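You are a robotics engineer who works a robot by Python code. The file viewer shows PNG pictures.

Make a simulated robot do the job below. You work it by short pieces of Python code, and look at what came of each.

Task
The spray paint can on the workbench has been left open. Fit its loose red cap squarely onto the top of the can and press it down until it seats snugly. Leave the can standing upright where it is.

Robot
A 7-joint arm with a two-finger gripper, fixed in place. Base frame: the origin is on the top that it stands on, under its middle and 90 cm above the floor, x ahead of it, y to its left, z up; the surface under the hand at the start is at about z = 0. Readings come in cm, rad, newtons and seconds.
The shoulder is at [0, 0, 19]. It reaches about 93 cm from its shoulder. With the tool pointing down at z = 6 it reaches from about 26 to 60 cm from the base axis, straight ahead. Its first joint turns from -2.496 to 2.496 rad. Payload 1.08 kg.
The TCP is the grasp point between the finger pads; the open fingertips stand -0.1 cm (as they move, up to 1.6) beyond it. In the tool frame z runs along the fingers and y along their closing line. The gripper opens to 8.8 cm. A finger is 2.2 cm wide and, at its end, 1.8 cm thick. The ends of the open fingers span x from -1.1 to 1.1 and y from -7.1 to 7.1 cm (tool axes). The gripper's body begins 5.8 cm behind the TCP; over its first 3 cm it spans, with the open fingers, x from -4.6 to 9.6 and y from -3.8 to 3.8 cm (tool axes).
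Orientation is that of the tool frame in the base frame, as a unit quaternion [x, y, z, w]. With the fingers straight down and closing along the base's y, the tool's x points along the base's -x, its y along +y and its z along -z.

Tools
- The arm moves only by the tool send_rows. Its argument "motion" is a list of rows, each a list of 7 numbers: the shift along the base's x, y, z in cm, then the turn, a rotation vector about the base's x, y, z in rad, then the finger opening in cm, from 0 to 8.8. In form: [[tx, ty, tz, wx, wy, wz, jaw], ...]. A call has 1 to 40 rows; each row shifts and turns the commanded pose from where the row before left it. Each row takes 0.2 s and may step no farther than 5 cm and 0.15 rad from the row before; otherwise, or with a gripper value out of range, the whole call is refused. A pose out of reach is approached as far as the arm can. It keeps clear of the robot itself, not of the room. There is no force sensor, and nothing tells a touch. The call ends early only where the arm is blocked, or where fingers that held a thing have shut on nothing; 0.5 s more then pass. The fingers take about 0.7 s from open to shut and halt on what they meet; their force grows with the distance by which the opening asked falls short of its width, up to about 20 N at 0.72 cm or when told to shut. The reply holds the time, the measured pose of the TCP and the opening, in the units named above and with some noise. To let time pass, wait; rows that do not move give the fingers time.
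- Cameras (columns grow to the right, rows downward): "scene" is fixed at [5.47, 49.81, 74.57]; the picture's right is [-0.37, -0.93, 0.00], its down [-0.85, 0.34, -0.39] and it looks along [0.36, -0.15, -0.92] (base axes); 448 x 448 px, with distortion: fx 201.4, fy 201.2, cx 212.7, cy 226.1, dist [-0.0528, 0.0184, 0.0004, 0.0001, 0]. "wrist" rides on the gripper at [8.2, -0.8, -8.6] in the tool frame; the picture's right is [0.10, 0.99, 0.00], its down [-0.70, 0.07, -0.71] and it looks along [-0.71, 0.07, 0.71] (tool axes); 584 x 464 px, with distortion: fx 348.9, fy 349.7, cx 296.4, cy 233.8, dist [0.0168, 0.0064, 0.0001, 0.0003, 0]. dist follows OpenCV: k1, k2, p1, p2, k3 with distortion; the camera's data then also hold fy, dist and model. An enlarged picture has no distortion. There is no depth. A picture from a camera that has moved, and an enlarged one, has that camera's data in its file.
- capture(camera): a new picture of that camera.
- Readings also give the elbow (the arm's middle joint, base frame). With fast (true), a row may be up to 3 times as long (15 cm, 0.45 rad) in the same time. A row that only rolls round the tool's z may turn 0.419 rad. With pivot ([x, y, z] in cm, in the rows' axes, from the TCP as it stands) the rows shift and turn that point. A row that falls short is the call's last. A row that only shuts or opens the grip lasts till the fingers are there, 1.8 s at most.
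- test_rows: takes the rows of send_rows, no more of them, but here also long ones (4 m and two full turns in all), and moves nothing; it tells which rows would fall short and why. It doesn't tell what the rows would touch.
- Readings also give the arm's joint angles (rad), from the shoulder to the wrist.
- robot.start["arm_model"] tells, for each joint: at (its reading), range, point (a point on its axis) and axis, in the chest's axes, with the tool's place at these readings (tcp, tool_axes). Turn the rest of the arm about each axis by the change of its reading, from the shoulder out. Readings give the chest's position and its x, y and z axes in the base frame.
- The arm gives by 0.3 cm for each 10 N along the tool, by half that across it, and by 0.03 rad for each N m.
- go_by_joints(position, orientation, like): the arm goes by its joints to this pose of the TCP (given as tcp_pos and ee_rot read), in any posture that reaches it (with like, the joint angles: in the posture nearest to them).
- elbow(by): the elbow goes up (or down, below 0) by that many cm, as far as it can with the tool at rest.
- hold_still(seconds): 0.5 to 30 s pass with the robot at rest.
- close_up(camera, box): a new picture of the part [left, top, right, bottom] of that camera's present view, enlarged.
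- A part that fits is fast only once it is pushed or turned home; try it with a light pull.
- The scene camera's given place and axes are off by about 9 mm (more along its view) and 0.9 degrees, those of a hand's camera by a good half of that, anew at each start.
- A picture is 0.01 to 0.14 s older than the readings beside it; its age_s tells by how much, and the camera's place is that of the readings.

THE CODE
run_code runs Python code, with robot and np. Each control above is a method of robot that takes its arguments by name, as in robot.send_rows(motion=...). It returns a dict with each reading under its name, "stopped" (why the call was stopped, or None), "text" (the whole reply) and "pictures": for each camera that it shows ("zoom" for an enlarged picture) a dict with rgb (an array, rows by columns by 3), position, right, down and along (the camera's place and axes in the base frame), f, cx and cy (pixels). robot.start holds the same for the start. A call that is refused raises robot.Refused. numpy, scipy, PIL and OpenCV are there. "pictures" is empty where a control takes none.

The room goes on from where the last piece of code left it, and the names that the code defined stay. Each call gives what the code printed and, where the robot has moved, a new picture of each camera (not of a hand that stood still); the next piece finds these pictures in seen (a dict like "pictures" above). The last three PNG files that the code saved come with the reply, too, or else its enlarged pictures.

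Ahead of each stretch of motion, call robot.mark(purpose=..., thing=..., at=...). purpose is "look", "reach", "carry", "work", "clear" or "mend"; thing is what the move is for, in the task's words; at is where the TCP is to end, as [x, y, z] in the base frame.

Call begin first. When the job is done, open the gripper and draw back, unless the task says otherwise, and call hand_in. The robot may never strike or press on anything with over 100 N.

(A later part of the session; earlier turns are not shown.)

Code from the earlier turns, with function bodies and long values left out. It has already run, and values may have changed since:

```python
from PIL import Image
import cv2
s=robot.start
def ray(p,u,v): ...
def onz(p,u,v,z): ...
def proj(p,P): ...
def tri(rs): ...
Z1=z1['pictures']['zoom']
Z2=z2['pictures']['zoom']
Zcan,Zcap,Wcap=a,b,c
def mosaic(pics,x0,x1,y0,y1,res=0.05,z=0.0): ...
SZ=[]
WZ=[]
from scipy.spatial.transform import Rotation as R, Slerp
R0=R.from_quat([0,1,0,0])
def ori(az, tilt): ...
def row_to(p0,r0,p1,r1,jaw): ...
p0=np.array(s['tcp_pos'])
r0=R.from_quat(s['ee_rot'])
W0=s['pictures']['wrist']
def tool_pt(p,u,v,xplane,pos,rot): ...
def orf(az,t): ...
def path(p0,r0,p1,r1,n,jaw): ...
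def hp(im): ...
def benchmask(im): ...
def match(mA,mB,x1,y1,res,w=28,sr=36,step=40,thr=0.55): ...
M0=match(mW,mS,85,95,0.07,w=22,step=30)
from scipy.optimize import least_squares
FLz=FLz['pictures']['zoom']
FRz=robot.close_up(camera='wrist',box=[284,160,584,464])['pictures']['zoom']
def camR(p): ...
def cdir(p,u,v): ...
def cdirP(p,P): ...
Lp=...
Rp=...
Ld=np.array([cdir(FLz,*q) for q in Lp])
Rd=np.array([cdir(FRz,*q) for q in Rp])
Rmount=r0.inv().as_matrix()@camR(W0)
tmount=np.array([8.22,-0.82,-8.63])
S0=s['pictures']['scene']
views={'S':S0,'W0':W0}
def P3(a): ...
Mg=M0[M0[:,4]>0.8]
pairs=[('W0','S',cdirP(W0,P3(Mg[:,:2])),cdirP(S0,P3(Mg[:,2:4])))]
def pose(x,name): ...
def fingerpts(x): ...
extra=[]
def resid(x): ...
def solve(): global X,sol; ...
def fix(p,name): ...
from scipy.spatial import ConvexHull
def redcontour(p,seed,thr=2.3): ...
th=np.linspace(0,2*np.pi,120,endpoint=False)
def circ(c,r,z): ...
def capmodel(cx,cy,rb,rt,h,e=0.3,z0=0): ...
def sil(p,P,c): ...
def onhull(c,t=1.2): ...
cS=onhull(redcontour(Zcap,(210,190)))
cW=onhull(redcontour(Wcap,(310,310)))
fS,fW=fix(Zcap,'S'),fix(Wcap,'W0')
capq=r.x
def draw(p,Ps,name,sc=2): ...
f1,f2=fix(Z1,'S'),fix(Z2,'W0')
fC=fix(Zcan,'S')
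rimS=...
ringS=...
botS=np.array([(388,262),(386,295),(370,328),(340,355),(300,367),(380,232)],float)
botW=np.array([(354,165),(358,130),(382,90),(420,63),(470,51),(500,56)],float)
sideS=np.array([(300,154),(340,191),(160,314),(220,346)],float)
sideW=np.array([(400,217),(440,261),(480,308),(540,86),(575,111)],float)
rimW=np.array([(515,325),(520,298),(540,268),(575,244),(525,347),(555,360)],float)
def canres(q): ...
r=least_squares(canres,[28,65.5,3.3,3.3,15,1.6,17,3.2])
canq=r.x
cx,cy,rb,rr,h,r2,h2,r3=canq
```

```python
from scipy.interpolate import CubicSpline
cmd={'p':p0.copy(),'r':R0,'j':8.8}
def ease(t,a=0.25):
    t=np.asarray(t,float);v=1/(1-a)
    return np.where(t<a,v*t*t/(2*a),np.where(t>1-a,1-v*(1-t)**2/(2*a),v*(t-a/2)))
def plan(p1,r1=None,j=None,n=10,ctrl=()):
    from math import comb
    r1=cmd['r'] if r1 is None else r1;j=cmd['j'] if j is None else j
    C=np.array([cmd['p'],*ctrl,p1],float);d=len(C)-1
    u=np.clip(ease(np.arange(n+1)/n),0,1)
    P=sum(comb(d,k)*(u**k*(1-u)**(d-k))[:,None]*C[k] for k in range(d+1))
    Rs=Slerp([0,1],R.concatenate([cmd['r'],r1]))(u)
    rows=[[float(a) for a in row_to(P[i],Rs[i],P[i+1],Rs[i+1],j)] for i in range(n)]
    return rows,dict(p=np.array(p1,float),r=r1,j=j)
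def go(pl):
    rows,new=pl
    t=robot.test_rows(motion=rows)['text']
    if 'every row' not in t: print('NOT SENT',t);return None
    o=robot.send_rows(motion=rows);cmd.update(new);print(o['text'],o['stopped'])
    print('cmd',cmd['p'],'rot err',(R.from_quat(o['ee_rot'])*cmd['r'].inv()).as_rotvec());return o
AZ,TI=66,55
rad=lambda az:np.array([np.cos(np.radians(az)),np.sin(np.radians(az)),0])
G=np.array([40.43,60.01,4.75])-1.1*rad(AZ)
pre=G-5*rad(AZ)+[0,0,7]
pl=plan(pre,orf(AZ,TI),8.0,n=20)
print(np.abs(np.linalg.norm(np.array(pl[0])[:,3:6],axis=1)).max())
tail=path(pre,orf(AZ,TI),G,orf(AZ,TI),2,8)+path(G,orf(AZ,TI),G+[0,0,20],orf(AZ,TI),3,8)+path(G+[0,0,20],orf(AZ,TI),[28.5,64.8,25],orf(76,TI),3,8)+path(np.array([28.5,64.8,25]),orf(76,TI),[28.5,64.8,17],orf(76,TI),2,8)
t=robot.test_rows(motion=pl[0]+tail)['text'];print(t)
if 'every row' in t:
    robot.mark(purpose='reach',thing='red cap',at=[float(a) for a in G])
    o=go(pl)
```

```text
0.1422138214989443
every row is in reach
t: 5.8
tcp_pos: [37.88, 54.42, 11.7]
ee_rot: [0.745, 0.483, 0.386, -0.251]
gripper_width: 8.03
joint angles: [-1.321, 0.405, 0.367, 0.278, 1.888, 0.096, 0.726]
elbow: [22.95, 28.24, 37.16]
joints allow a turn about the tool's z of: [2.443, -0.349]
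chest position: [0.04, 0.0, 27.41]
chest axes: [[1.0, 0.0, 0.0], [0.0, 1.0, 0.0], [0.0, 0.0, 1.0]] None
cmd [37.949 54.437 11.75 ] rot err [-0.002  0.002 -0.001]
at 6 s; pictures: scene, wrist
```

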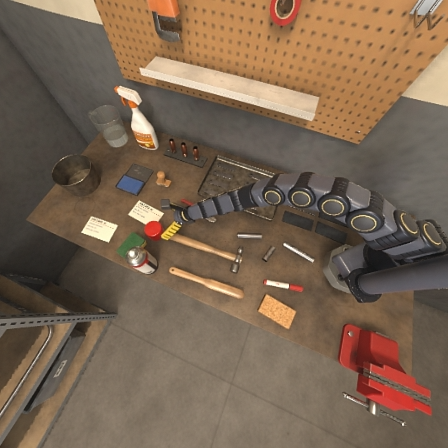

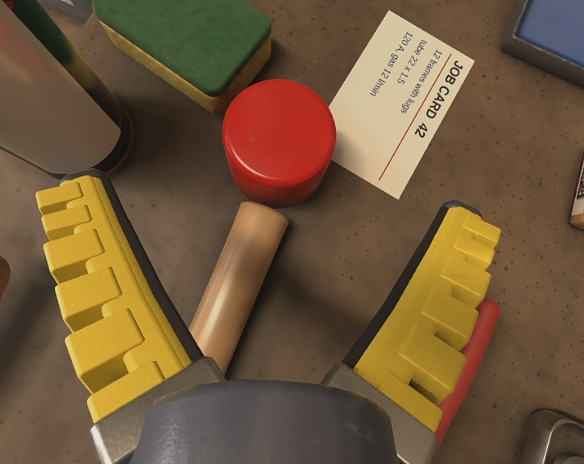

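```python
W1=seen['wrist'];views['W1']=W1;o1=o
def addview(name,zs,box=(15,70,30,85)):
    x0,x1,y0,y1=box
    mA=mosaic(zs,x0,x1,y0,y1,0.07)
    for other,pics in (('S',SZ),('W0',WZ)):
        mB=mosaic(pics,x0,x1,y0,y1,0.07)
        M=match(mA,mB,x1,y1,0.07,w=16,step=16,thr=0.8)
        print(other,len(M))
        if len(M): pairs.append((name,other,cdirP(views[name],P3(M[:,:2])),cdirP(views[other],P3(M[:,2:4]))))
zs=[robot.close_up(camera='wrist',box=[u,v,u+300,v+238])['pictures']['zoom'] for u in (0,284) for v in (0,200)]
print(W1['position'],zs[0]['position'],zs[3]['position'])
addview('W1',zs);solve()
C1=robot.close_up(camera='wrist',box=[190,70,370,213])['pictures']['zoom']
c1=onhull(redcontour(C1,(290,200)))
fS,fW,fW1=fix(Zcap,'S'),fix(Wcap,'W0'),fix(C1,'W1')
r=least_squares(lambda q:np.r_[sil(fS,capmodel(*q),cS)+.5,sil(fW,capmodel(*q),cW)+.5,sil(fW1,capmodel(*q),c1)+.5],[39.5,59.5,3.1,3.1,4.7,0.3],loss='soft_l1')
print(r.x,np.std(r.fun));capq=r.x
def tp(p,u,v,xp=1.1):
    o=tmount+Rmount@X[6:9];d=Rmount@R.from_rotvec(X[9:12]).as_matrix()@cdir(p,u,v);return o+d*(xp-o[0])/d[0]
for uv in [(107,174),(130,228),(156,285),(182,325),(204,357),(444,204),(416,255),(386,303),(362,338),(342,363)]: print(uv,tp(W1,*uv))
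for uv in [(72,180),(135,270),(200,358),(470,215),(410,288),(347,362)]: print('open',uv,tp(W0,*uv))
robot.close_up(camera='scene',box=[125,185,205,265]);
```

```text
[36.13 52.56 23.42] [36.13 52.56 23.42] [36.13 52.56 23.42]
S 94
W0 90
cost 140.41148446570608 729
[-0.196  0.147  0.802 -0.005 -0.001  0.005  0.489  0.081  0.156 -0.01   0.004 -0.002  0.017]
[0.097 0.079 0.197 0.001 0.001 0.002 0.019 0.054 0.105 0.001 0.001 0.001 0.048]
[[-0.031  0.029 -0.002 -0.002 -0.001  0.001]
 [ 0.031 -0.032 -0.019 -0.    -0.002  0.   ]]
[40.307 60.168  3.18   3.208  5.338  0.714] 4.674452698831766
(107, 174) [ 1.1   -5.366  0.225]
(130, 228) [ 1.1   -3.992 -1.963]
(156, 285) [ 1.1   -2.842 -3.723]
(182, 325) [ 1.1   -2.026 -4.712]
(204, 357) [ 1.1   -1.434 -5.398]
(444, 204) [1.1   5.355 0.173]
(416, 255) [ 1.1    3.822 -2.182]
(386, 303) [ 1.1    2.657 -3.832]
(362, 338) [ 1.1    1.929 -4.795]
(342, 363) [ 1.1    1.419 -5.389]
open (72, 180) [ 1.1   -6.195 -0.201]
open (135, 270) [ 1.1   -3.437 -3.33 ]
open (200, 358) [ 1.1   -1.509 -5.423]
open (470, 215) [ 1.1    6.082 -0.276]
open (410, 288) [ 1.1    3.378 -3.333]
open (347, 362) [ 1.1    1.528 -5.362]
at 6 s; pictures: 105_zoom.png, 106_zoom.png, 107_zoom.png
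```

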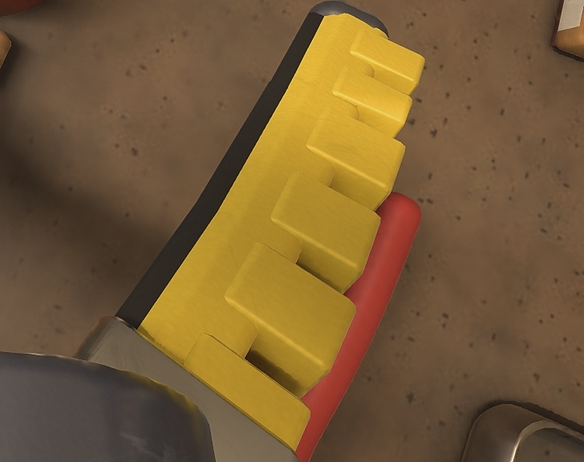

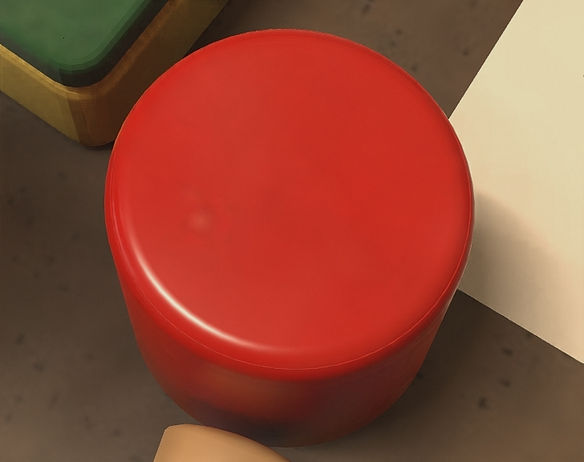

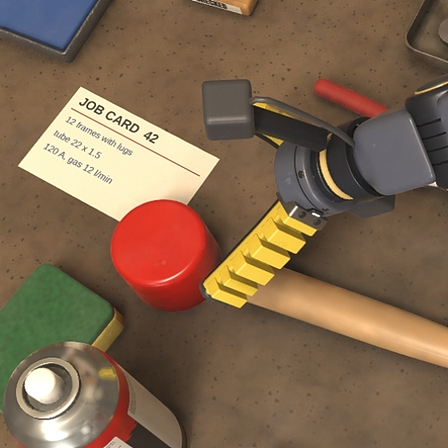

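```python
c1=onhull(redcontour(C1,(290,200),1.9));c1=c1[c1[:,1]<400]
c1=np.vstack([c1,np.repeat([[300,446],[340,438],[380,415],[200,420]],40,0)])
r=least_squares(lambda q:np.r_[sil(fS,capmodel(*q),cS)+.5,sil(fW,capmodel(*q),cW)+.5,sil(fW1,capmodel(*q),c1)+.5],[40.3,60.1,3.2,3.1,5.1,0.4],loss='cauchy')
print(r.x,np.median(np.abs(r.fun)));capq=r.x
assert np.linalg.norm(capq[:2]-[40.33,60.13])<0.2
G=np.array([capq[0],capq[1],4.2])-0.45*rad(AZ)
robot.mark(purpose='reach',thing='red cap',at=[float(a) for a in G])
o=go(plan(G,n=8,ctrl=[G-1.2*rad(AZ)+[0,0,3.2]]))
W2=o['pictures']['wrist'];o2=o
S2=robot.close_up(camera='scene',box=[134,211,174,251])['pictures']['zoom']
if o['stopped'] is None:
    o=robot.send_rows(motion=[[0,0,0,0,0,0,0]]);cmd['j']=0;print(o['text'],o['stopped'])
    S3=robot.close_up(camera='scene',box=[134,211,174,251])['pictures']['zoom']
    Image.fromarray(np.hstack([S2['rgb'],S3['rgb']])).save('a.png');Image.fromarray(W2['rgb']).save('b.png')
```

```text
[40.297 60.147  3.198  3.208  5.265  0.549] 0.5636125677165467
t: 7.8
tcp_pos: [40.01, 59.57, 4.4]
ee_rot: [0.744, 0.483, 0.387, -0.251]
gripper_width: 8.03
joint angles: [-0.916, 0.543, -0.002, 0.152, 1.789, 0.065, 1.213]
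elbow: [24.65, 31.94, 28.14]
joints allow a turn about the tool's z of: [1.745, -2.443]
chest position: [0.04, 0.0, 27.41]
chest axes: [[1.0, 0.0, 0.0], [0.0, 1.0, 0.0], [0.0, 0.0, 1.0]] None
cmd [40.114 59.736  4.2  ] rot err [-0.001  0.    -0.   ]
Traceback (most recent call last):
  File "code12", line 10, in <module>
    W2=o['pictures']['wrist'];o2=o
       ~~~~~~~~~~~~~^^^^^^^^^
KeyError: 'wrist'
at 8 s; pictures: scene, wrist
```

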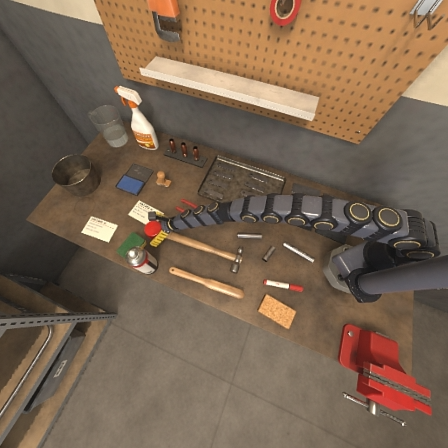

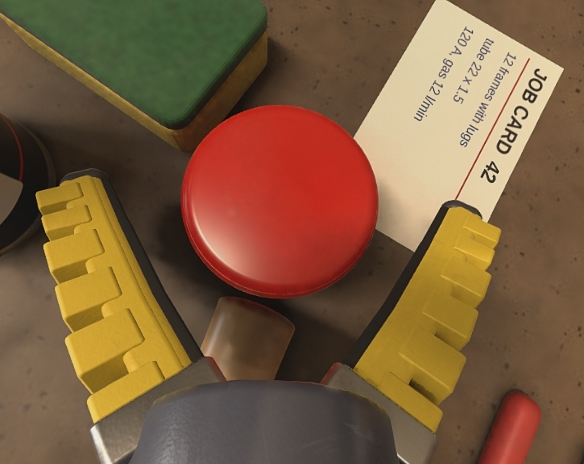

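```python
o2=o;W2=seen['wrist'];views['W2']=W2
def tcp_of(p):
    Rt=camR(p)@Rmount.T;return p['position']-Rt@tmount,R.from_matrix(Rt)
print(tcp_of(W1)[0],tcp_of(W2)[0])
zs=[robot.close_up(camera='wrist',box=[u,v,u+300,v+238])['pictures']['zoom'] for u in (0,284) for v in (0,200)]
print(W2['position'],zs[0]['position'])
addview('W2',zs);solve()
C2=robot.close_up(camera='wrist',box=[140,90,420,312])['pictures']['zoom']
c2=onhull(redcontour(C2,(290,200),2.0))
fS,fW,fW1,fW2=fix(Zcap,'S'),fix(Wcap,'W0'),fix(C1,'W1'),fix(C2,'W2')
r=least_squares(lambda q:np.r_[sil(fS,capmodel(*q),cS)+.5,sil(fW,capmodel(*q),cW)+.5,sil(fW1,capmodel(*q),c1)+.5,sil(fW2,capmodel(*q),c2)+.5],capq,loss='cauchy')
print(r.x,np.median(np.abs(r.fun)));capq=r.x
pt,rt=tcp_of(W2);print('cap top in tool',rt.inv().apply(np.array([capq[0],capq[1],4.7])-pt))
S2=robot.close_up(camera='scene',box=[130,200,190,260])['pictures']['zoom']
Image.fromarray(S2['rgb']).resize((896,896),Image.BICUBIC).save('a.png')
```

```text
[37.797 54.351 11.727] [39.942 59.76   4.363]
[38.25 57.95 16.05] [38.25 57.95 16.05]
S 7
W0 4
cost 146.4936349764018 757
[-0.19   0.144  0.868 -0.005 -0.002  0.004  0.481  0.085  0.213 -0.01   0.005 -0.003  0.033]
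[0.095 0.078 0.16  0.001 0.001 0.001 0.018 0.051 0.082 0.001 0.001 0.001 0.048]
[[-0.061  0.059 -0.002 -0.001 -0.     0.001]
 [ 0.001 -0.004  0.027  0.001 -0.002  0.001]
 [ 0.06  -0.058 -0.068 -0.002 -0.001  0.001]]
[40.256 60.199  3.197  3.2    5.24   0.51 ] 0.5586432570452189
cap top in tool [0.58  0.105 0.24 ]
at 8 s; pictures: a.png
```

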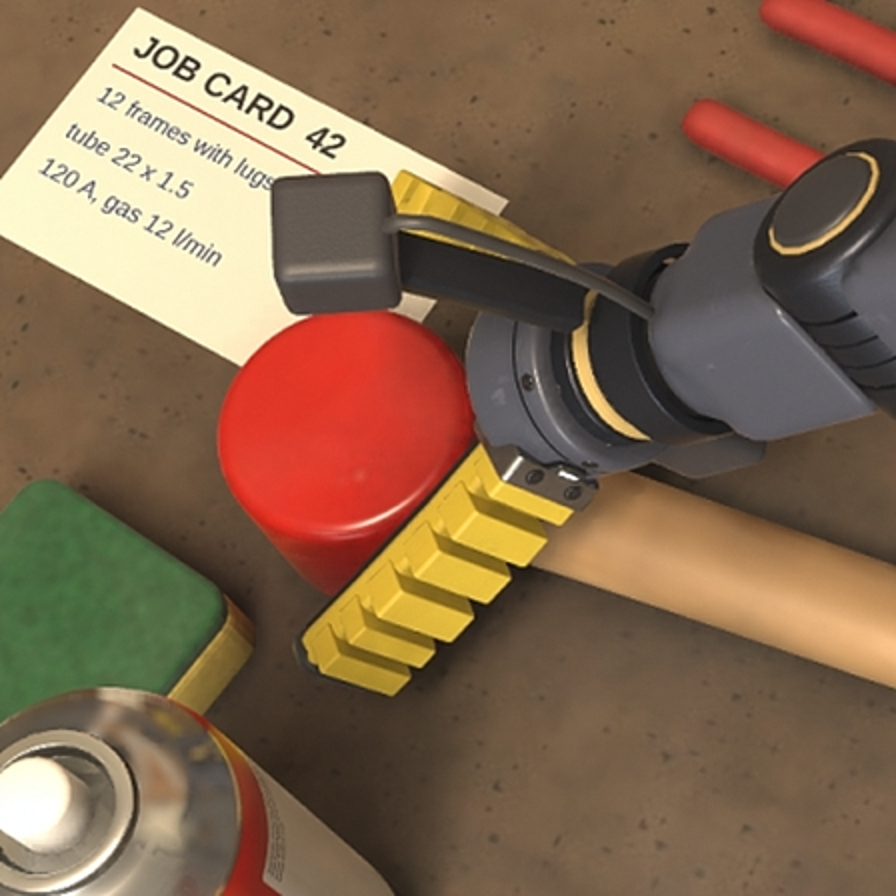

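```python
o=robot.send_rows(motion=[[0,0,0,0,0,0,0]]);cmd['j']=0;print(o['text'],o['stopped'])
S3=robot.close_up(camera='scene',box=[130,200,190,260])['pictures']['zoom']
Image.fromarray(S3['rgb']).resize((896,896),Image.BICUBIC).save('a.png')
```

```text
t: 8.9
tcp_pos: [39.97, 59.67, 4.38]
ee_rot: [0.745, 0.482, 0.386, -0.253]
gripper_width: 5.91
joint angles: [-0.923, 0.543, 0.002, 0.152, 1.803, 0.065, 1.203]
elbow: [24.14, 32.07, 27.98]
joints allow a turn about the tool's z of: [1.745, -2.443]
chest position: [0.04, 0.0, 27.41]
chest axes: [[1.0, 0.0, 0.0], [0.0, 1.0, 0.0001], [0.0, -0.0001, 1.0]] None
at 9 s; pictures: scene, wrist, a.png
```

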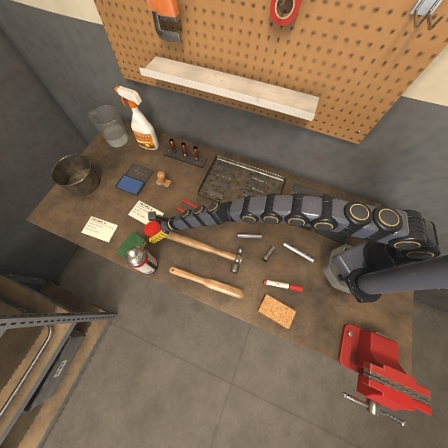

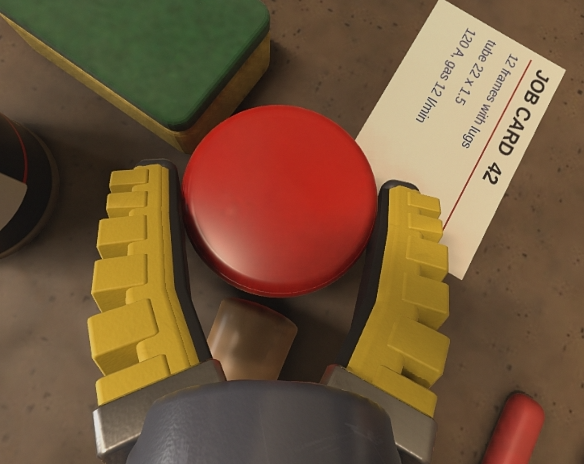

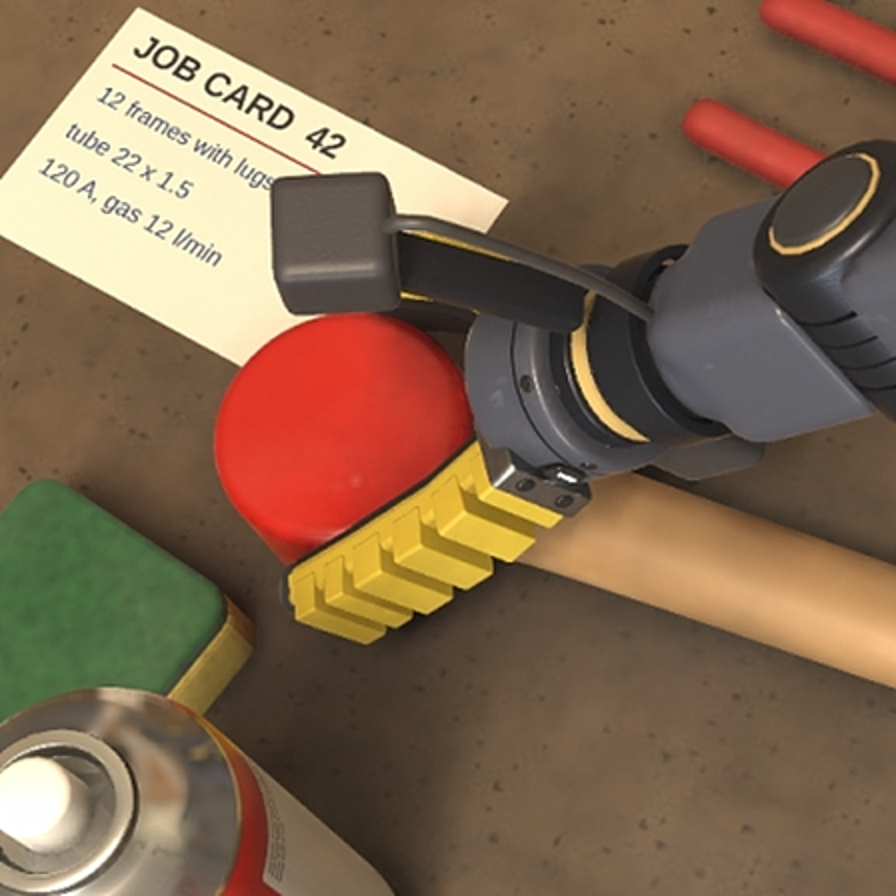

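```python
W3=seen['wrist'];C3=robot.close_up(camera='wrist',box=[140,90,420,312])['pictures']['zoom']
canc=np.array([28.65,66.0,0])
robot.mark(purpose='carry',thing='red cap',at=[28.5,65.6,19.0])
g=cmd['p'].copy();d=(canc-g)*[1,1,0];d/=np.linalg.norm(d)
o=go(plan(g+4*d+[0,0,20],orf(69,TI),n=12,ctrl=[g+[0,0,10],g+[0,0,19]]))
```

```text
t: 11.7
tcp_pos: [36.4, 61.7, 24.34]
ee_rot: [0.732, 0.501, 0.382, -0.261]
gripper_width: 5.84
joint angles: [-0.942, 0.377, -0.028, 0.211, 0.728, 0.093, 2.332]
elbow: [21.06, 31.32, 43.91]
joints allow a turn about the tool's z of: [0.698, -6.109]
chest position: [0.04, 0.0, 27.41]
chest axes: [[1.0, 0.0, 0.0], [0.0, 1.0, 0.0], [0.0, 0.0, 1.0]] None
cmd [36.603 61.654 24.2  ] rot err [ 0.001 -0.001 -0.004]
at 12 s; pictures: scene, wrist, 120_zoom.png
```

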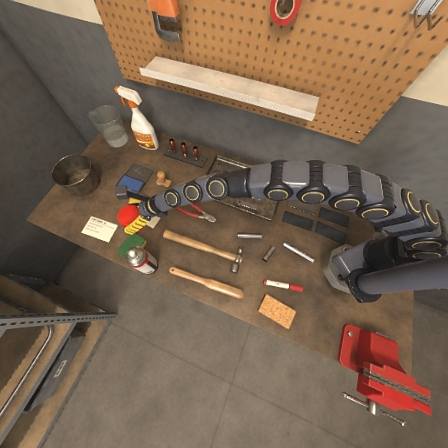

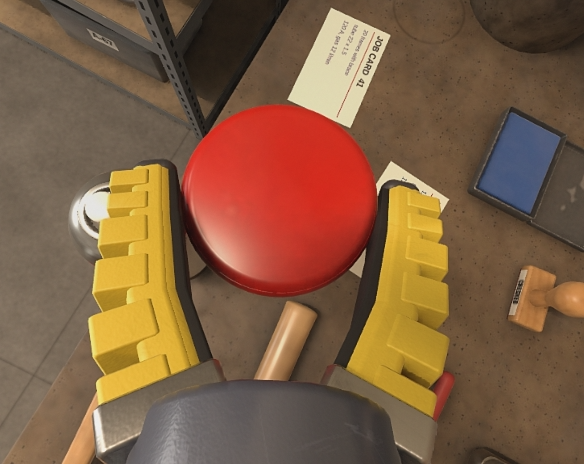

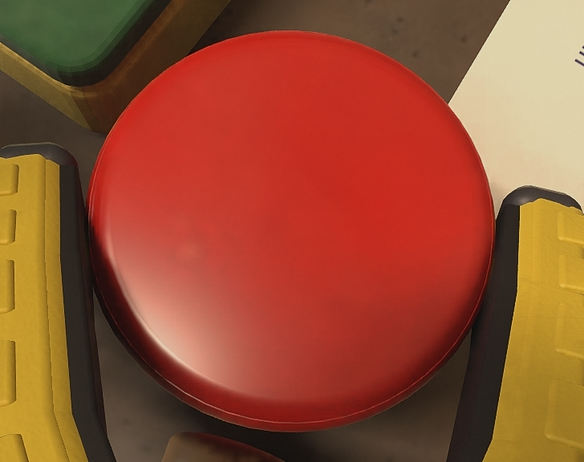

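```python
o4=o;W4=seen['wrist'];views['W4']=W4
zs=[robot.close_up(camera='wrist',box=[u,v,u+200,v+159])['pictures']['zoom'] for u in (190,384) for v in (0,150,300)]
addview('W4',zs,box=(15,80,20,100));solve()
print(tcp_of(W4)[0])
C4=robot.close_up(camera='wrist',box=[140,90,420,312])['pictures']['zoom']
N4=robot.close_up(camera='wrist',box=[50,165,230,308])['pictures']['zoom']
S4=robot.close_up(camera='scene',box=[110,195,154,239])['pictures']['zoom']
for n_,p in (('a',C4),('b',N4),('c',S4)):
    Image.fromarray(cv2.resize(p['rgb'],None,fx=2,fy=2,interpolation=cv2.INTER_CUBIC)).save(n_+'.png')
```

```text
S 357
W0 125
cost 464.2938690146159 1727
[-0.252  0.046  0.929 -0.007 -0.001  0.005  0.49   0.096  0.24  -0.01   0.004 -0.003  0.04 ]
[0.071 0.053 0.148 0.001 0.001 0.001 0.016 0.046 0.077 0.001 0.001 0.001 0.048]
[[-0.069  0.073 -0.013 -0.001  0.     0.001]
 [-0.02  -0.005  0.046  0.    -0.001 -0.001]
 [ 0.034 -0.08  -0.05  -0.003 -0.     0.   ]
 [ 0.053  0.009 -0.037  0.    -0.     0.003]]
[36.284 61.648 24.319]
at 12 s; pictures: a.png, b.png, c.png
```

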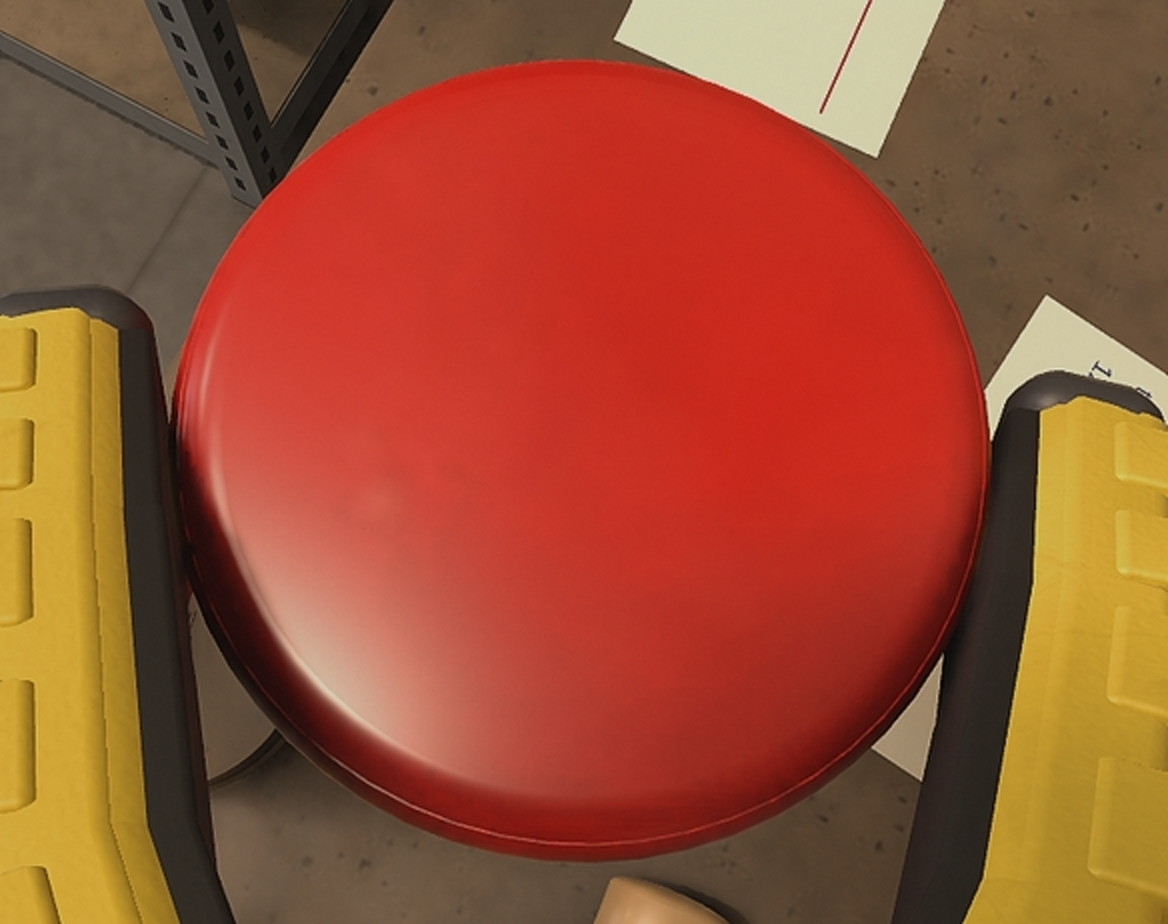

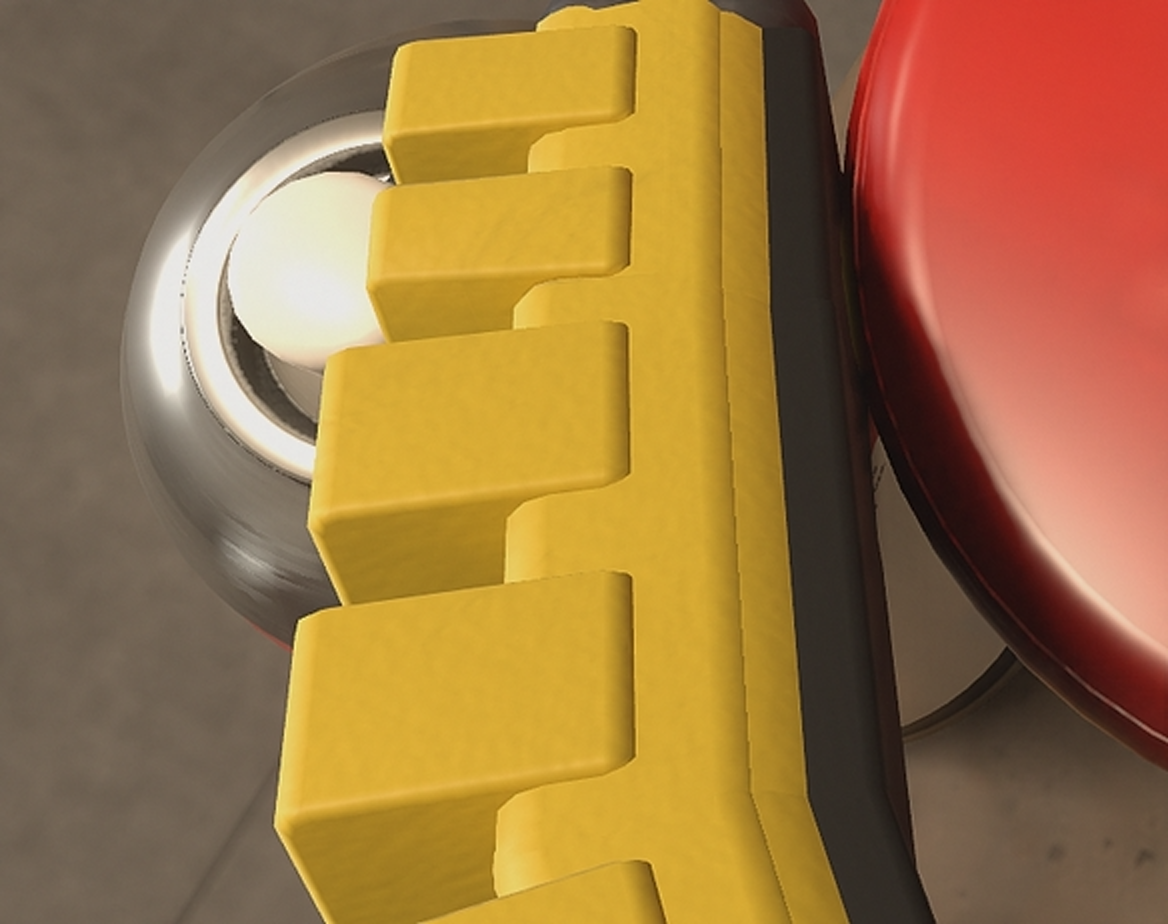

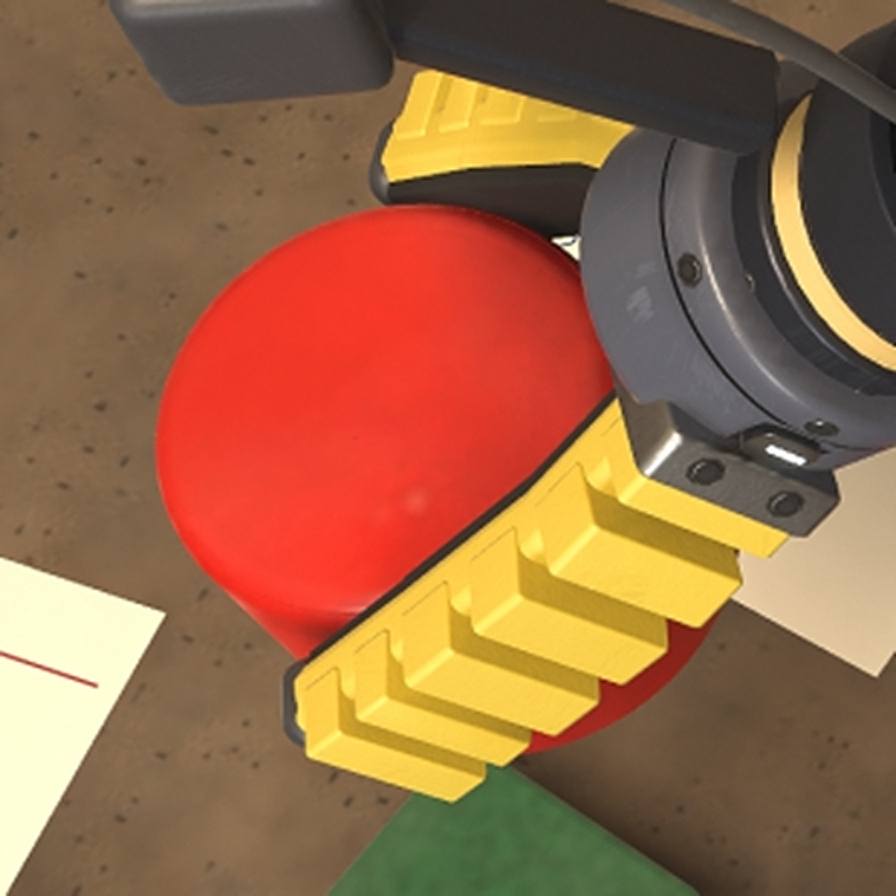

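```python
def edgepts(p,P,keep,w=7,n=200):
    # refine the model's outline to the strongest colour edge along its normals
    uv=proj(p,P);H=uv[ConvexHull(uv).vertices];H=np.vstack([H,H[:1]])
    sL=np.r_[0,np.cumsum(np.linalg.norm(np.diff(H,axis=0),axis=1))];t=np.linspace(0,sL[-1],n,endpoint=False)
    Q=np.c_[np.interp(t,sL,H[:,0]),np.interp(t,sL,H[:,1])];T=np.roll(Q,-1,0)-np.roll(Q,1,0);T/=np.linalg.norm(T,axis=1)[:,None];N=np.c_[T[:,1],-T[:,0]]
    im=cv2.GaussianBlur(p['rgb'].astype(np.float32),(0,0),0.7);out=[];ss=np.arange(-w,w+.01,0.25)
    for q,nn,tt in zip(Q,N,T):
        if not keep(*q): continue
        pts=(q+ss[None,:,None]*nn+np.array([-2,-1,0,1,2])[:,None,None]*tt).astype(np.float32)
        pr=cv2.remap(im,pts[...,0],pts[...,1],cv2.INTER_CUBIC).mean(0)
        gr=np.linalg.norm(np.gradient(pr,axis=0),axis=1);k=gr.argmax()
        if 0<k<len(ss)-1 and gr[k]>1.0: out.append(q+ss[k]*nn)
    return np.array(out)
V=[(fix(Zcap,'S'),lambda u,v:not(u>320 and 225<v<295)),(fix(Wcap,'W0'),lambda u,v:not(u<235 and v<190)),(fix(C1,'W1'),lambda u,v:not(150<u<290 and v>415)),(fix(C2,'W2'),lambda u,v:True)]
for it in range(2):
    E=[edgepts(p,capmodel(*capq,X[12]),k) for p,k in V]
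    r=least_squares(lambda q:np.concatenate([sil(p,capmodel(*q,X[12]),e) for (p,k),e in zip(V,E)]),capq,loss='cauchy');capq=r.x
print('cap',capq,[np.median(np.abs(sil(p,capmodel(*capq,X[12]),e))).round(2) for (p,k),e in zip(V,E)])
CM=capmodel(0,0,*capq[2:])
def capat(q): return R.from_rotvec([q[3],q[4],0]).apply(CM)+q[:3]
V4=[(fix(C4,'W4'),lambda u,v:(v<195) or (v>335)),(fix(S4,'S'),lambda u,v:(u<280 and v<325 and not(u>200 and v>200)) or (270<u<352 and v>315))]
q=np.array([36.45,62.1,20.0,0,0])
for it,w in enumerate((12,7,5)):
    E4=[edgepts(p,capat(q),k,w) for p,k in V4]
    r=least_squares(lambda q:np.concatenate([sil(p,capat(q),e) for (p,k),e in zip(V4,E4)]),q,loss='cauchy');q=r.x
    print(q,np.median(np.abs(r.fun)))
q4=q
for (p,k),e in zip(V4,E4):
    r=least_squares(lambda q:np.r_[sil(p,capat(q),e),(q[2]-q4[2])*5],q4,loss='cauchy');print(' single',r.x,np.median(np.abs(r.fun)))
# can
fC,f2,fN=fix(Zcan,'S'),fix(Z2,'W0'),fix(N4,'W4')
h2_=lambda a:(np.array(a,float)+.5)/2-.5
rimN=h2_([(500,19),(400,32),(300,70),(220,133),(160,215),(128,300),(120,370),(135,465),(180,555),(250,622)])
ringN=h2_([(380,110),(320,120),(250,163),(200,230),(182,310),(200,395),(250,452),(305,482)])
nozN=h2_([(335,171),(280,188),(243,225),(229,270),(240,320),(275,355)])
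botN=h2_([(905,741),(960,715),(1015,662)])
nozS=h2_([(192,320),(200,288),(225,266),(252,260),(280,268),(198,350),(215,370)])
def canres(q):
    cx,cy,rb,r,h,r2,h2,rr,rn,hn=q;c=(cx,cy)
    body=np.vstack([circ(c,r,0.3),circ(c,r,h)]);bot=np.vstack([circ(c,rb,0.05),circ(c,r,0.5)])
    return np.r_[sil(fC,circ(c,rr,h),rimS),sil(fC,circ(c,r2,h2),ringS),sil(fC,bot,botS),sil(f2,bot,botW),sil(fC,body,sideS),sil(f2,body,sideW),sil(f2,circ(c,rr,h),rimW),
      sil(fN,circ(c,rr,h),rimN),sil(fN,circ(c,r2,h2),ringN),sil(fN,circ(c,rn,hn),nozN),sil(fC,circ(c,rn,hn),nozS),sil(fN,bot,botN)]
r=least_squares(canres,[28.6,66,3.2,3.3,14.6,1.7,16.5,3.15,0.8,17.8],loss='soft_l1');print('can',r.x,np.median(np.abs(r.fun)));print(r.fun.round(1));canq=r.x
c=canq[:2]
draw(fN,[circ(c,canq[2],0),circ(c,canq[7],canq[4]),circ(c,canq[5],canq[6]),circ(c,canq[8],canq[9])],'a.png')
draw(V4[1][0],[capat(q4)[:240]],'b.png');draw(V4[0][0],[capat(q4)[:240]],'c.png')
```

```text
cap [40.244 60.167  3.26   3.205  5.303  0.685] [np.float64(1.0), np.float64(0.49), np.float64(0.47), np.float64(0.28)]
[36.589 62.244 19.968 -0.    -0.008] 0.4859946031773994
[36.582 62.238 19.967 -0.003 -0.005] 0.5105475531384265
[36.583 62.24  19.966 -0.002 -0.005] 0.49045850374778865
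 single [36.582 62.224 19.982 -0.006 -0.005] 0.26122567188392054
 single [36.674 62.242 19.869 -0.001 -0.021] 0.18465131398261292
can [28.564 66.049  3.192  3.316 14.61   1.684 16.519  3.148  0.807 17.584] 0.8365377051990777
[-0.6  3.   4.9  2.8 -0.3 -1.4 -1.8  1.   3.   5.9  7.   4.1 -1.1 -6.7 -7.1 -4.  -0.7  2.3  2.3  0.7 -0.6  1.   4.9  4.6 -0.2 -5.6 -0.5  0.7  0.7
  0.5 -2.  -0.1  2.9 -0.8 -0.8 -2.1 -0.3  4.6 -0.2 -1.3 -0.7 -0.1 -1.  -1.   0.9  2.8  2.3 -0.7  0.5  1.1 -3.8 -0.7  1.  -1.1 -1.1  0.7  0.7  0.5
  0.5  0.3 -0.2 -0.1 -1.1 -1.9  0.5  0.6  0.4 -0.3  0.2 -1.4 -2.1 -0.4 -0.   0.  -0.2 -0.2 -0.4 -0.7  1.4  1.6  0.8 -0.3 -0.   2.2  0.6  0.4 -1.1]
at 12 s; pictures: a.png, b.png, c.png
```

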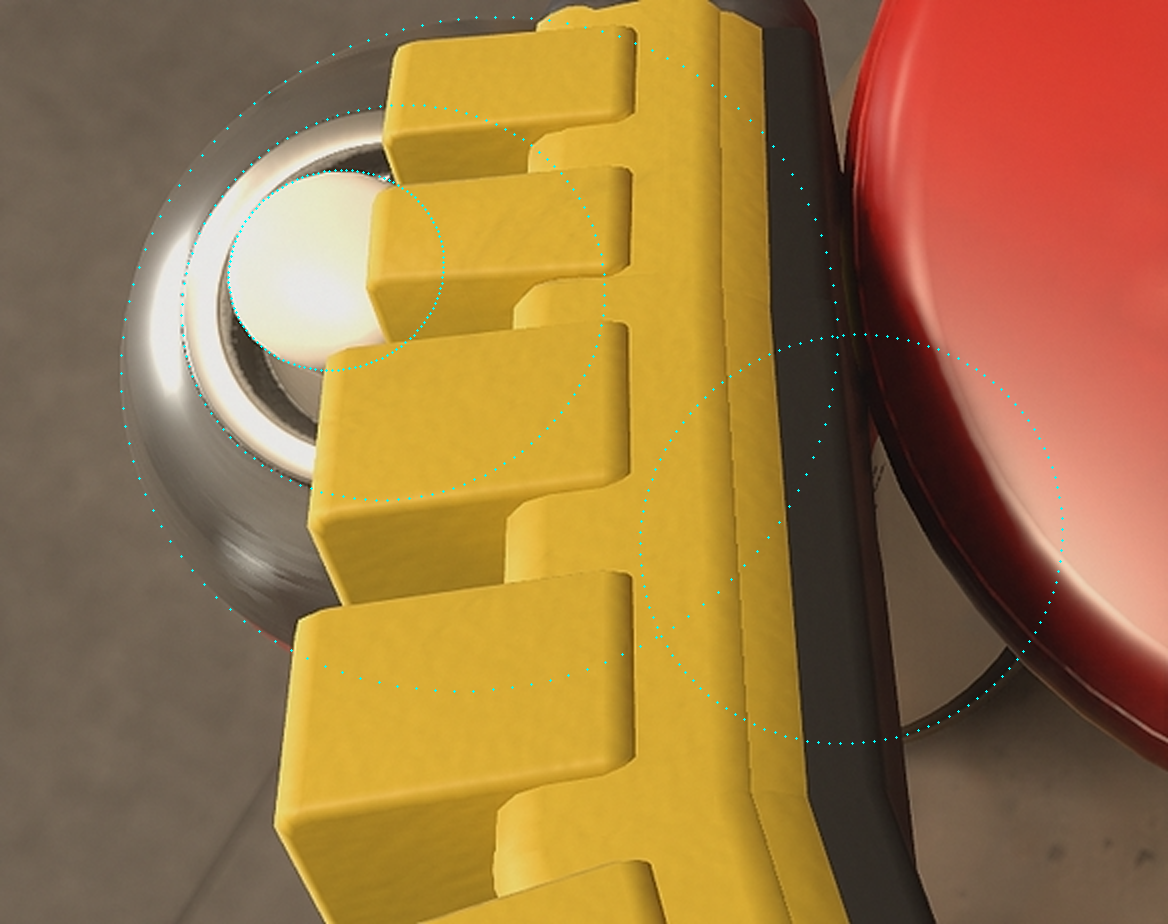

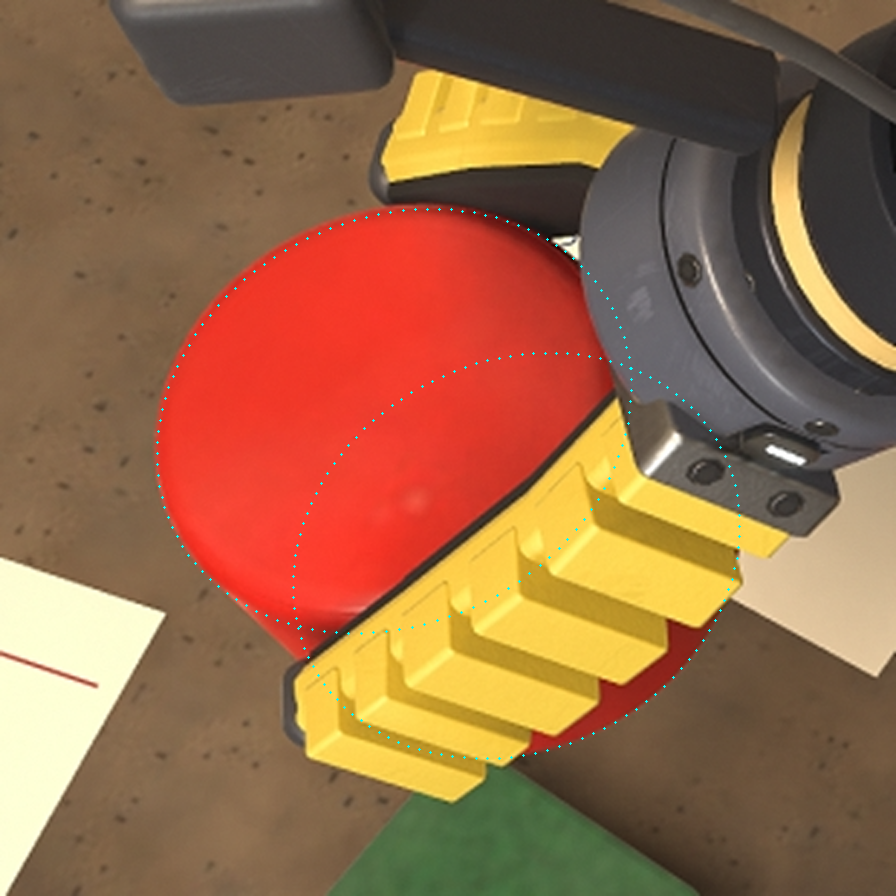

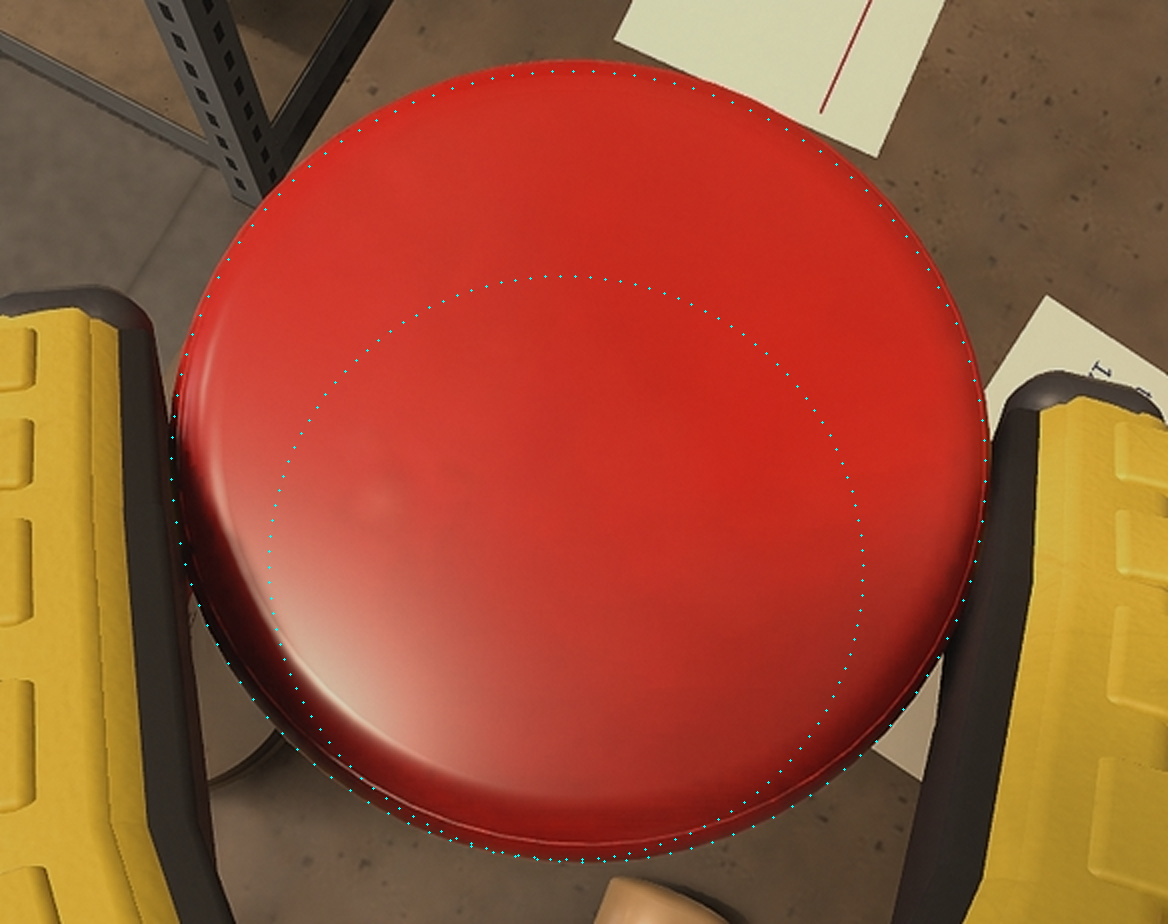

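```python
Sref=robot.close_up(camera='scene',box=[112,230,164,282])['pictures']['zoom']
T=np.array([28.655,65.44,21.0]);up=np.array([T[0],T[1],24.2])
robot.mark(purpose='carry',thing='red cap',at=[28.5,65.5,19.0])
o=go(plan(T,orf(76,TI),n=11,ctrl=[up,up]));o5=o
S5=robot.close_up(camera='scene',box=[112,230,164,282])['pictures']['zoom']
Image.fromarray(cv2.resize(S5['rgb'],None,fx=2,fy=2,interpolation=cv2.INTER_CUBIC)).save('a.png')
```

```text
t: 14.3
tcp_pos: [28.45, 65.42, 21.05]
ee_rot: [0.699, 0.546, 0.365, -0.284]
gripper_width: 5.84
joint angles: [-0.901, 0.394, -0.155, 0.213, 0.974, 0.07, 2.196]
elbow: [17.56, 33.82, 41.95]
joints allow a turn about the tool's z of: [0.873, -6.109]
chest position: [0.04, 0.0, 27.41]
chest axes: [[1.0, 0.0, 0.0], [0.0, 1.0, 0.0], [0.0, 0.0, 1.0]] None
cmd [28.655 65.44  21.   ] rot err [ 0.001 -0.002 -0.001]
at 14 s; pictures: scene, wrist, a.png
```

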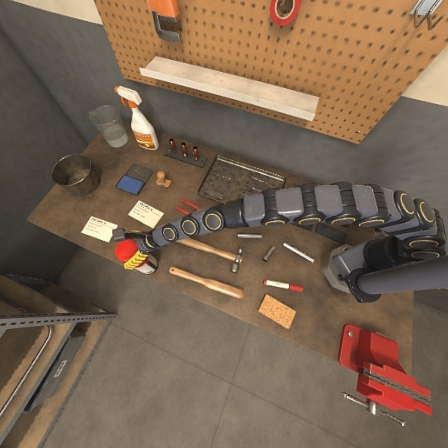

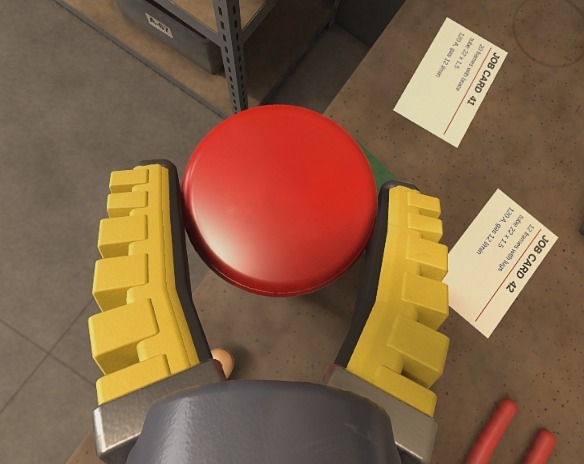

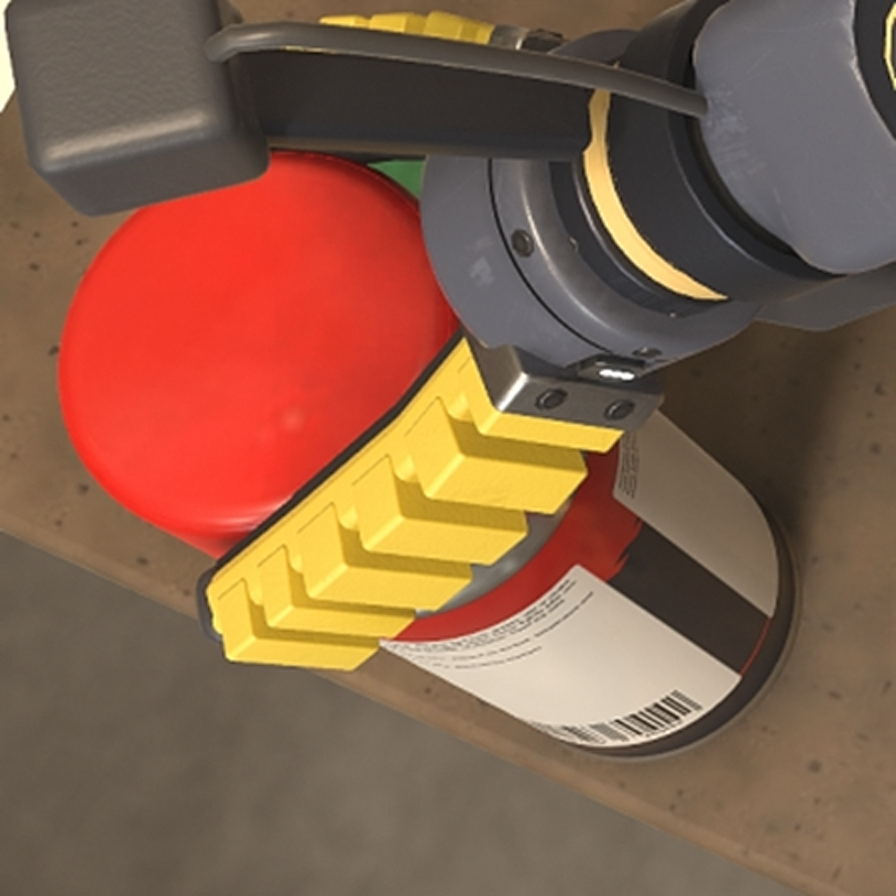

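```python
W5=seen['wrist'];print(tcp_of(W5)[0])
def withpose(p,o_,R_):
    q=dict(p);q.update(position=o_,right=R_[:,0],down=R_[:,1],along=R_[:,2]);return q
BOX=(15,80,35,100)
mRef=mosaic([fix(p,'S') for p in SZ],*BOX,0.07)
def locate():
    # wrist camera's pose from the bench's spots
    zs=[robot.close_up(camera='wrist',box=[u,v,u+200,v+159])['pictures']['zoom'] for u in (190,384) for v in (0,150,300)]
    Rn=camR(zs[0]);o_=zs[0]['position']+Rn@X[6:9];R_=Rn@R.from_rotvec(X[9:12]).as_matrix()
    zz=[withpose(p,o_,R_) for p in zs]
    M=match(mosaic(zz,*BOX,0.07),mRef,BOX[1],BOX[3],0.07,w=16,sr=14,step=14,thr=0.8)
    d=cdirP(zz[0],P3(M[:,:2]));oS=pose(X,'S')[0];Pw=P3(M[:,2:4]);Pw=Pw+(oS-Pw)*X[12]/oS[2]
    def f(y):
        D=d@(R.from_rotvec(y[3:]).as_matrix()@R_).T;oo=o_+y[:3];A=oo+D*((X[12]-oo[2])/D[:,2])[:,None]
        return np.r_[((A-Pw)[:,:2]/0.03).ravel(),y[:3]/0.07,y[3:]/0.002]
    y=least_squares(f,np.zeros(6),loss='soft_l1',x_scale='jac').x
    print('n',len(M),'corr',y,'tcp',tcp_of(zs[0])[0]+y[:3])
    return o_+y[:3],R.from_rotvec(y[3:]).as_matrix()@R_
def fitcap(Vs,q,ws=(12,7,5)):
    for w in ws:
        E=[edgepts(p,capat(q),k,w) for p,k in Vs]
        r=least_squares(lambda q:np.concatenate([sil(p,capat(q),e) for (p,k),e in zip(Vs,E)]),q,loss='cauchy');q=r.x
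    print('cap',q,np.median(np.abs(r.fun)),[len(e) for e in E]);return q
kW=lambda u,v:(v<195) or (v>335)
kS=lambda u,v:(u<108 and 112<v<275) or (160<u<208 and v<110)
po5=locate();C5=robot.close_up(camera='wrist',box=[140,90,420,312])['pictures']['zoom']
q5=fitcap([(withpose(C5,*po5),kW),(fix(S5,'S'),kS)],np.array([28.56,66.05,16.75,0,0]))
o4_,R4_=pose(X,'W4');print('rigid',po5[0]+po5[1]@R4_.T@(q4[:3]-o4_),'can',canq[:2])
draw(fix(S5,'S'),[capat(q5)[:240],circ(canq[:2],canq[7],canq[4])],'a.png')
```

```text
[28.439 65.26  21.006]
n 302 corr [-0.047  0.07  -0.     0.001 -0.002  0.001] tcp [28.393 65.33  21.006]
cap [28.642 66.067 16.509  0.003 -0.007] 0.45378197937588993 [153, 70]
rigid [28.593 65.94  16.692] can [28.564 66.049]
at 14 s; pictures: a.png
```

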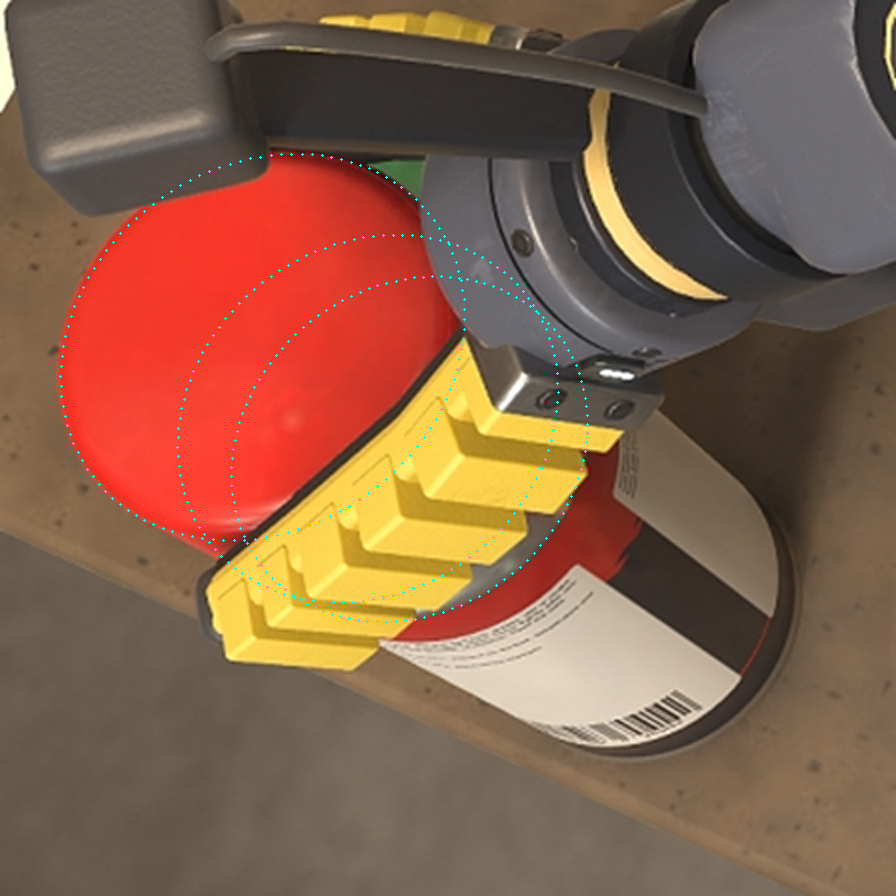

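```python
def state(tag,zguess):
    po=locate();C=robot.close_up(camera='wrist',box=[140,90,420,312])['pictures']['zoom']
    S=robot.close_up(camera='scene',box=[112,230,164,282])['pictures']['zoom']
    rigid=po[0]+po[1]@R4_.T@(q4[:3]-o4_);print('rigid',rigid)
    q=fitcap([(withpose(C,*po),kW),(fix(S,'S'),lambda u,v:(u<115 and 125<v<285))],np.r_[rigid,0,0])
    fitcap([(withpose(C,*po),kW)],q,(5,))
    Image.fromarray(cv2.resize(S['rgb'],None,fx=2,fy=2,interpolation=cv2.INTER_CUBIC)).save('a.png')
    log[tag]=dict(po=po,C=C,S=S,q=q,cmd=cmd['p'].copy());return q
log={}
robot.mark(purpose='carry',thing='red cap',at=[28.45,65.45,18.6])
o=go(plan([28.625,65.50,18.6],n=6))
state('6',14.3)
```

```text
t: 15.8
tcp_pos: [28.44, 65.48, 19.19]
ee_rot: [0.699, 0.544, 0.369, -0.283]
gripper_width: 5.98
joint angles: [-0.82, 0.41, -0.216, 0.204, 1.052, 0.058, 2.157]
elbow: [17.91, 33.83, 40.11]
joints allow a turn about the tool's z of: [1.047, -6.109]
chest position: [0.04, 0.0, 27.41]
chest axes: [[1.0, 0.0, 0.0001], [0.0, 1.0, 0.0002], [-0.0001, -0.0002, 1.0]] None
cmd [28.625 65.5   18.6  ] rot err [ 0.005 -0.007 -0.007]
n 210 corr [ 0.03  -0.011 -0.034  0.    -0.     0.   ] tcp [28.437 65.434 19.104]
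rigid [28.635 66.066 14.793]
cap [28.658 66.215 14.629  0.013 -0.003] 0.5385463830376693 [150, 56]
cap [28.658 66.217 14.635  0.013 -0.003] 0.6351911063818534 [151]
at 16 s; pictures: scene, wrist, a.png
```

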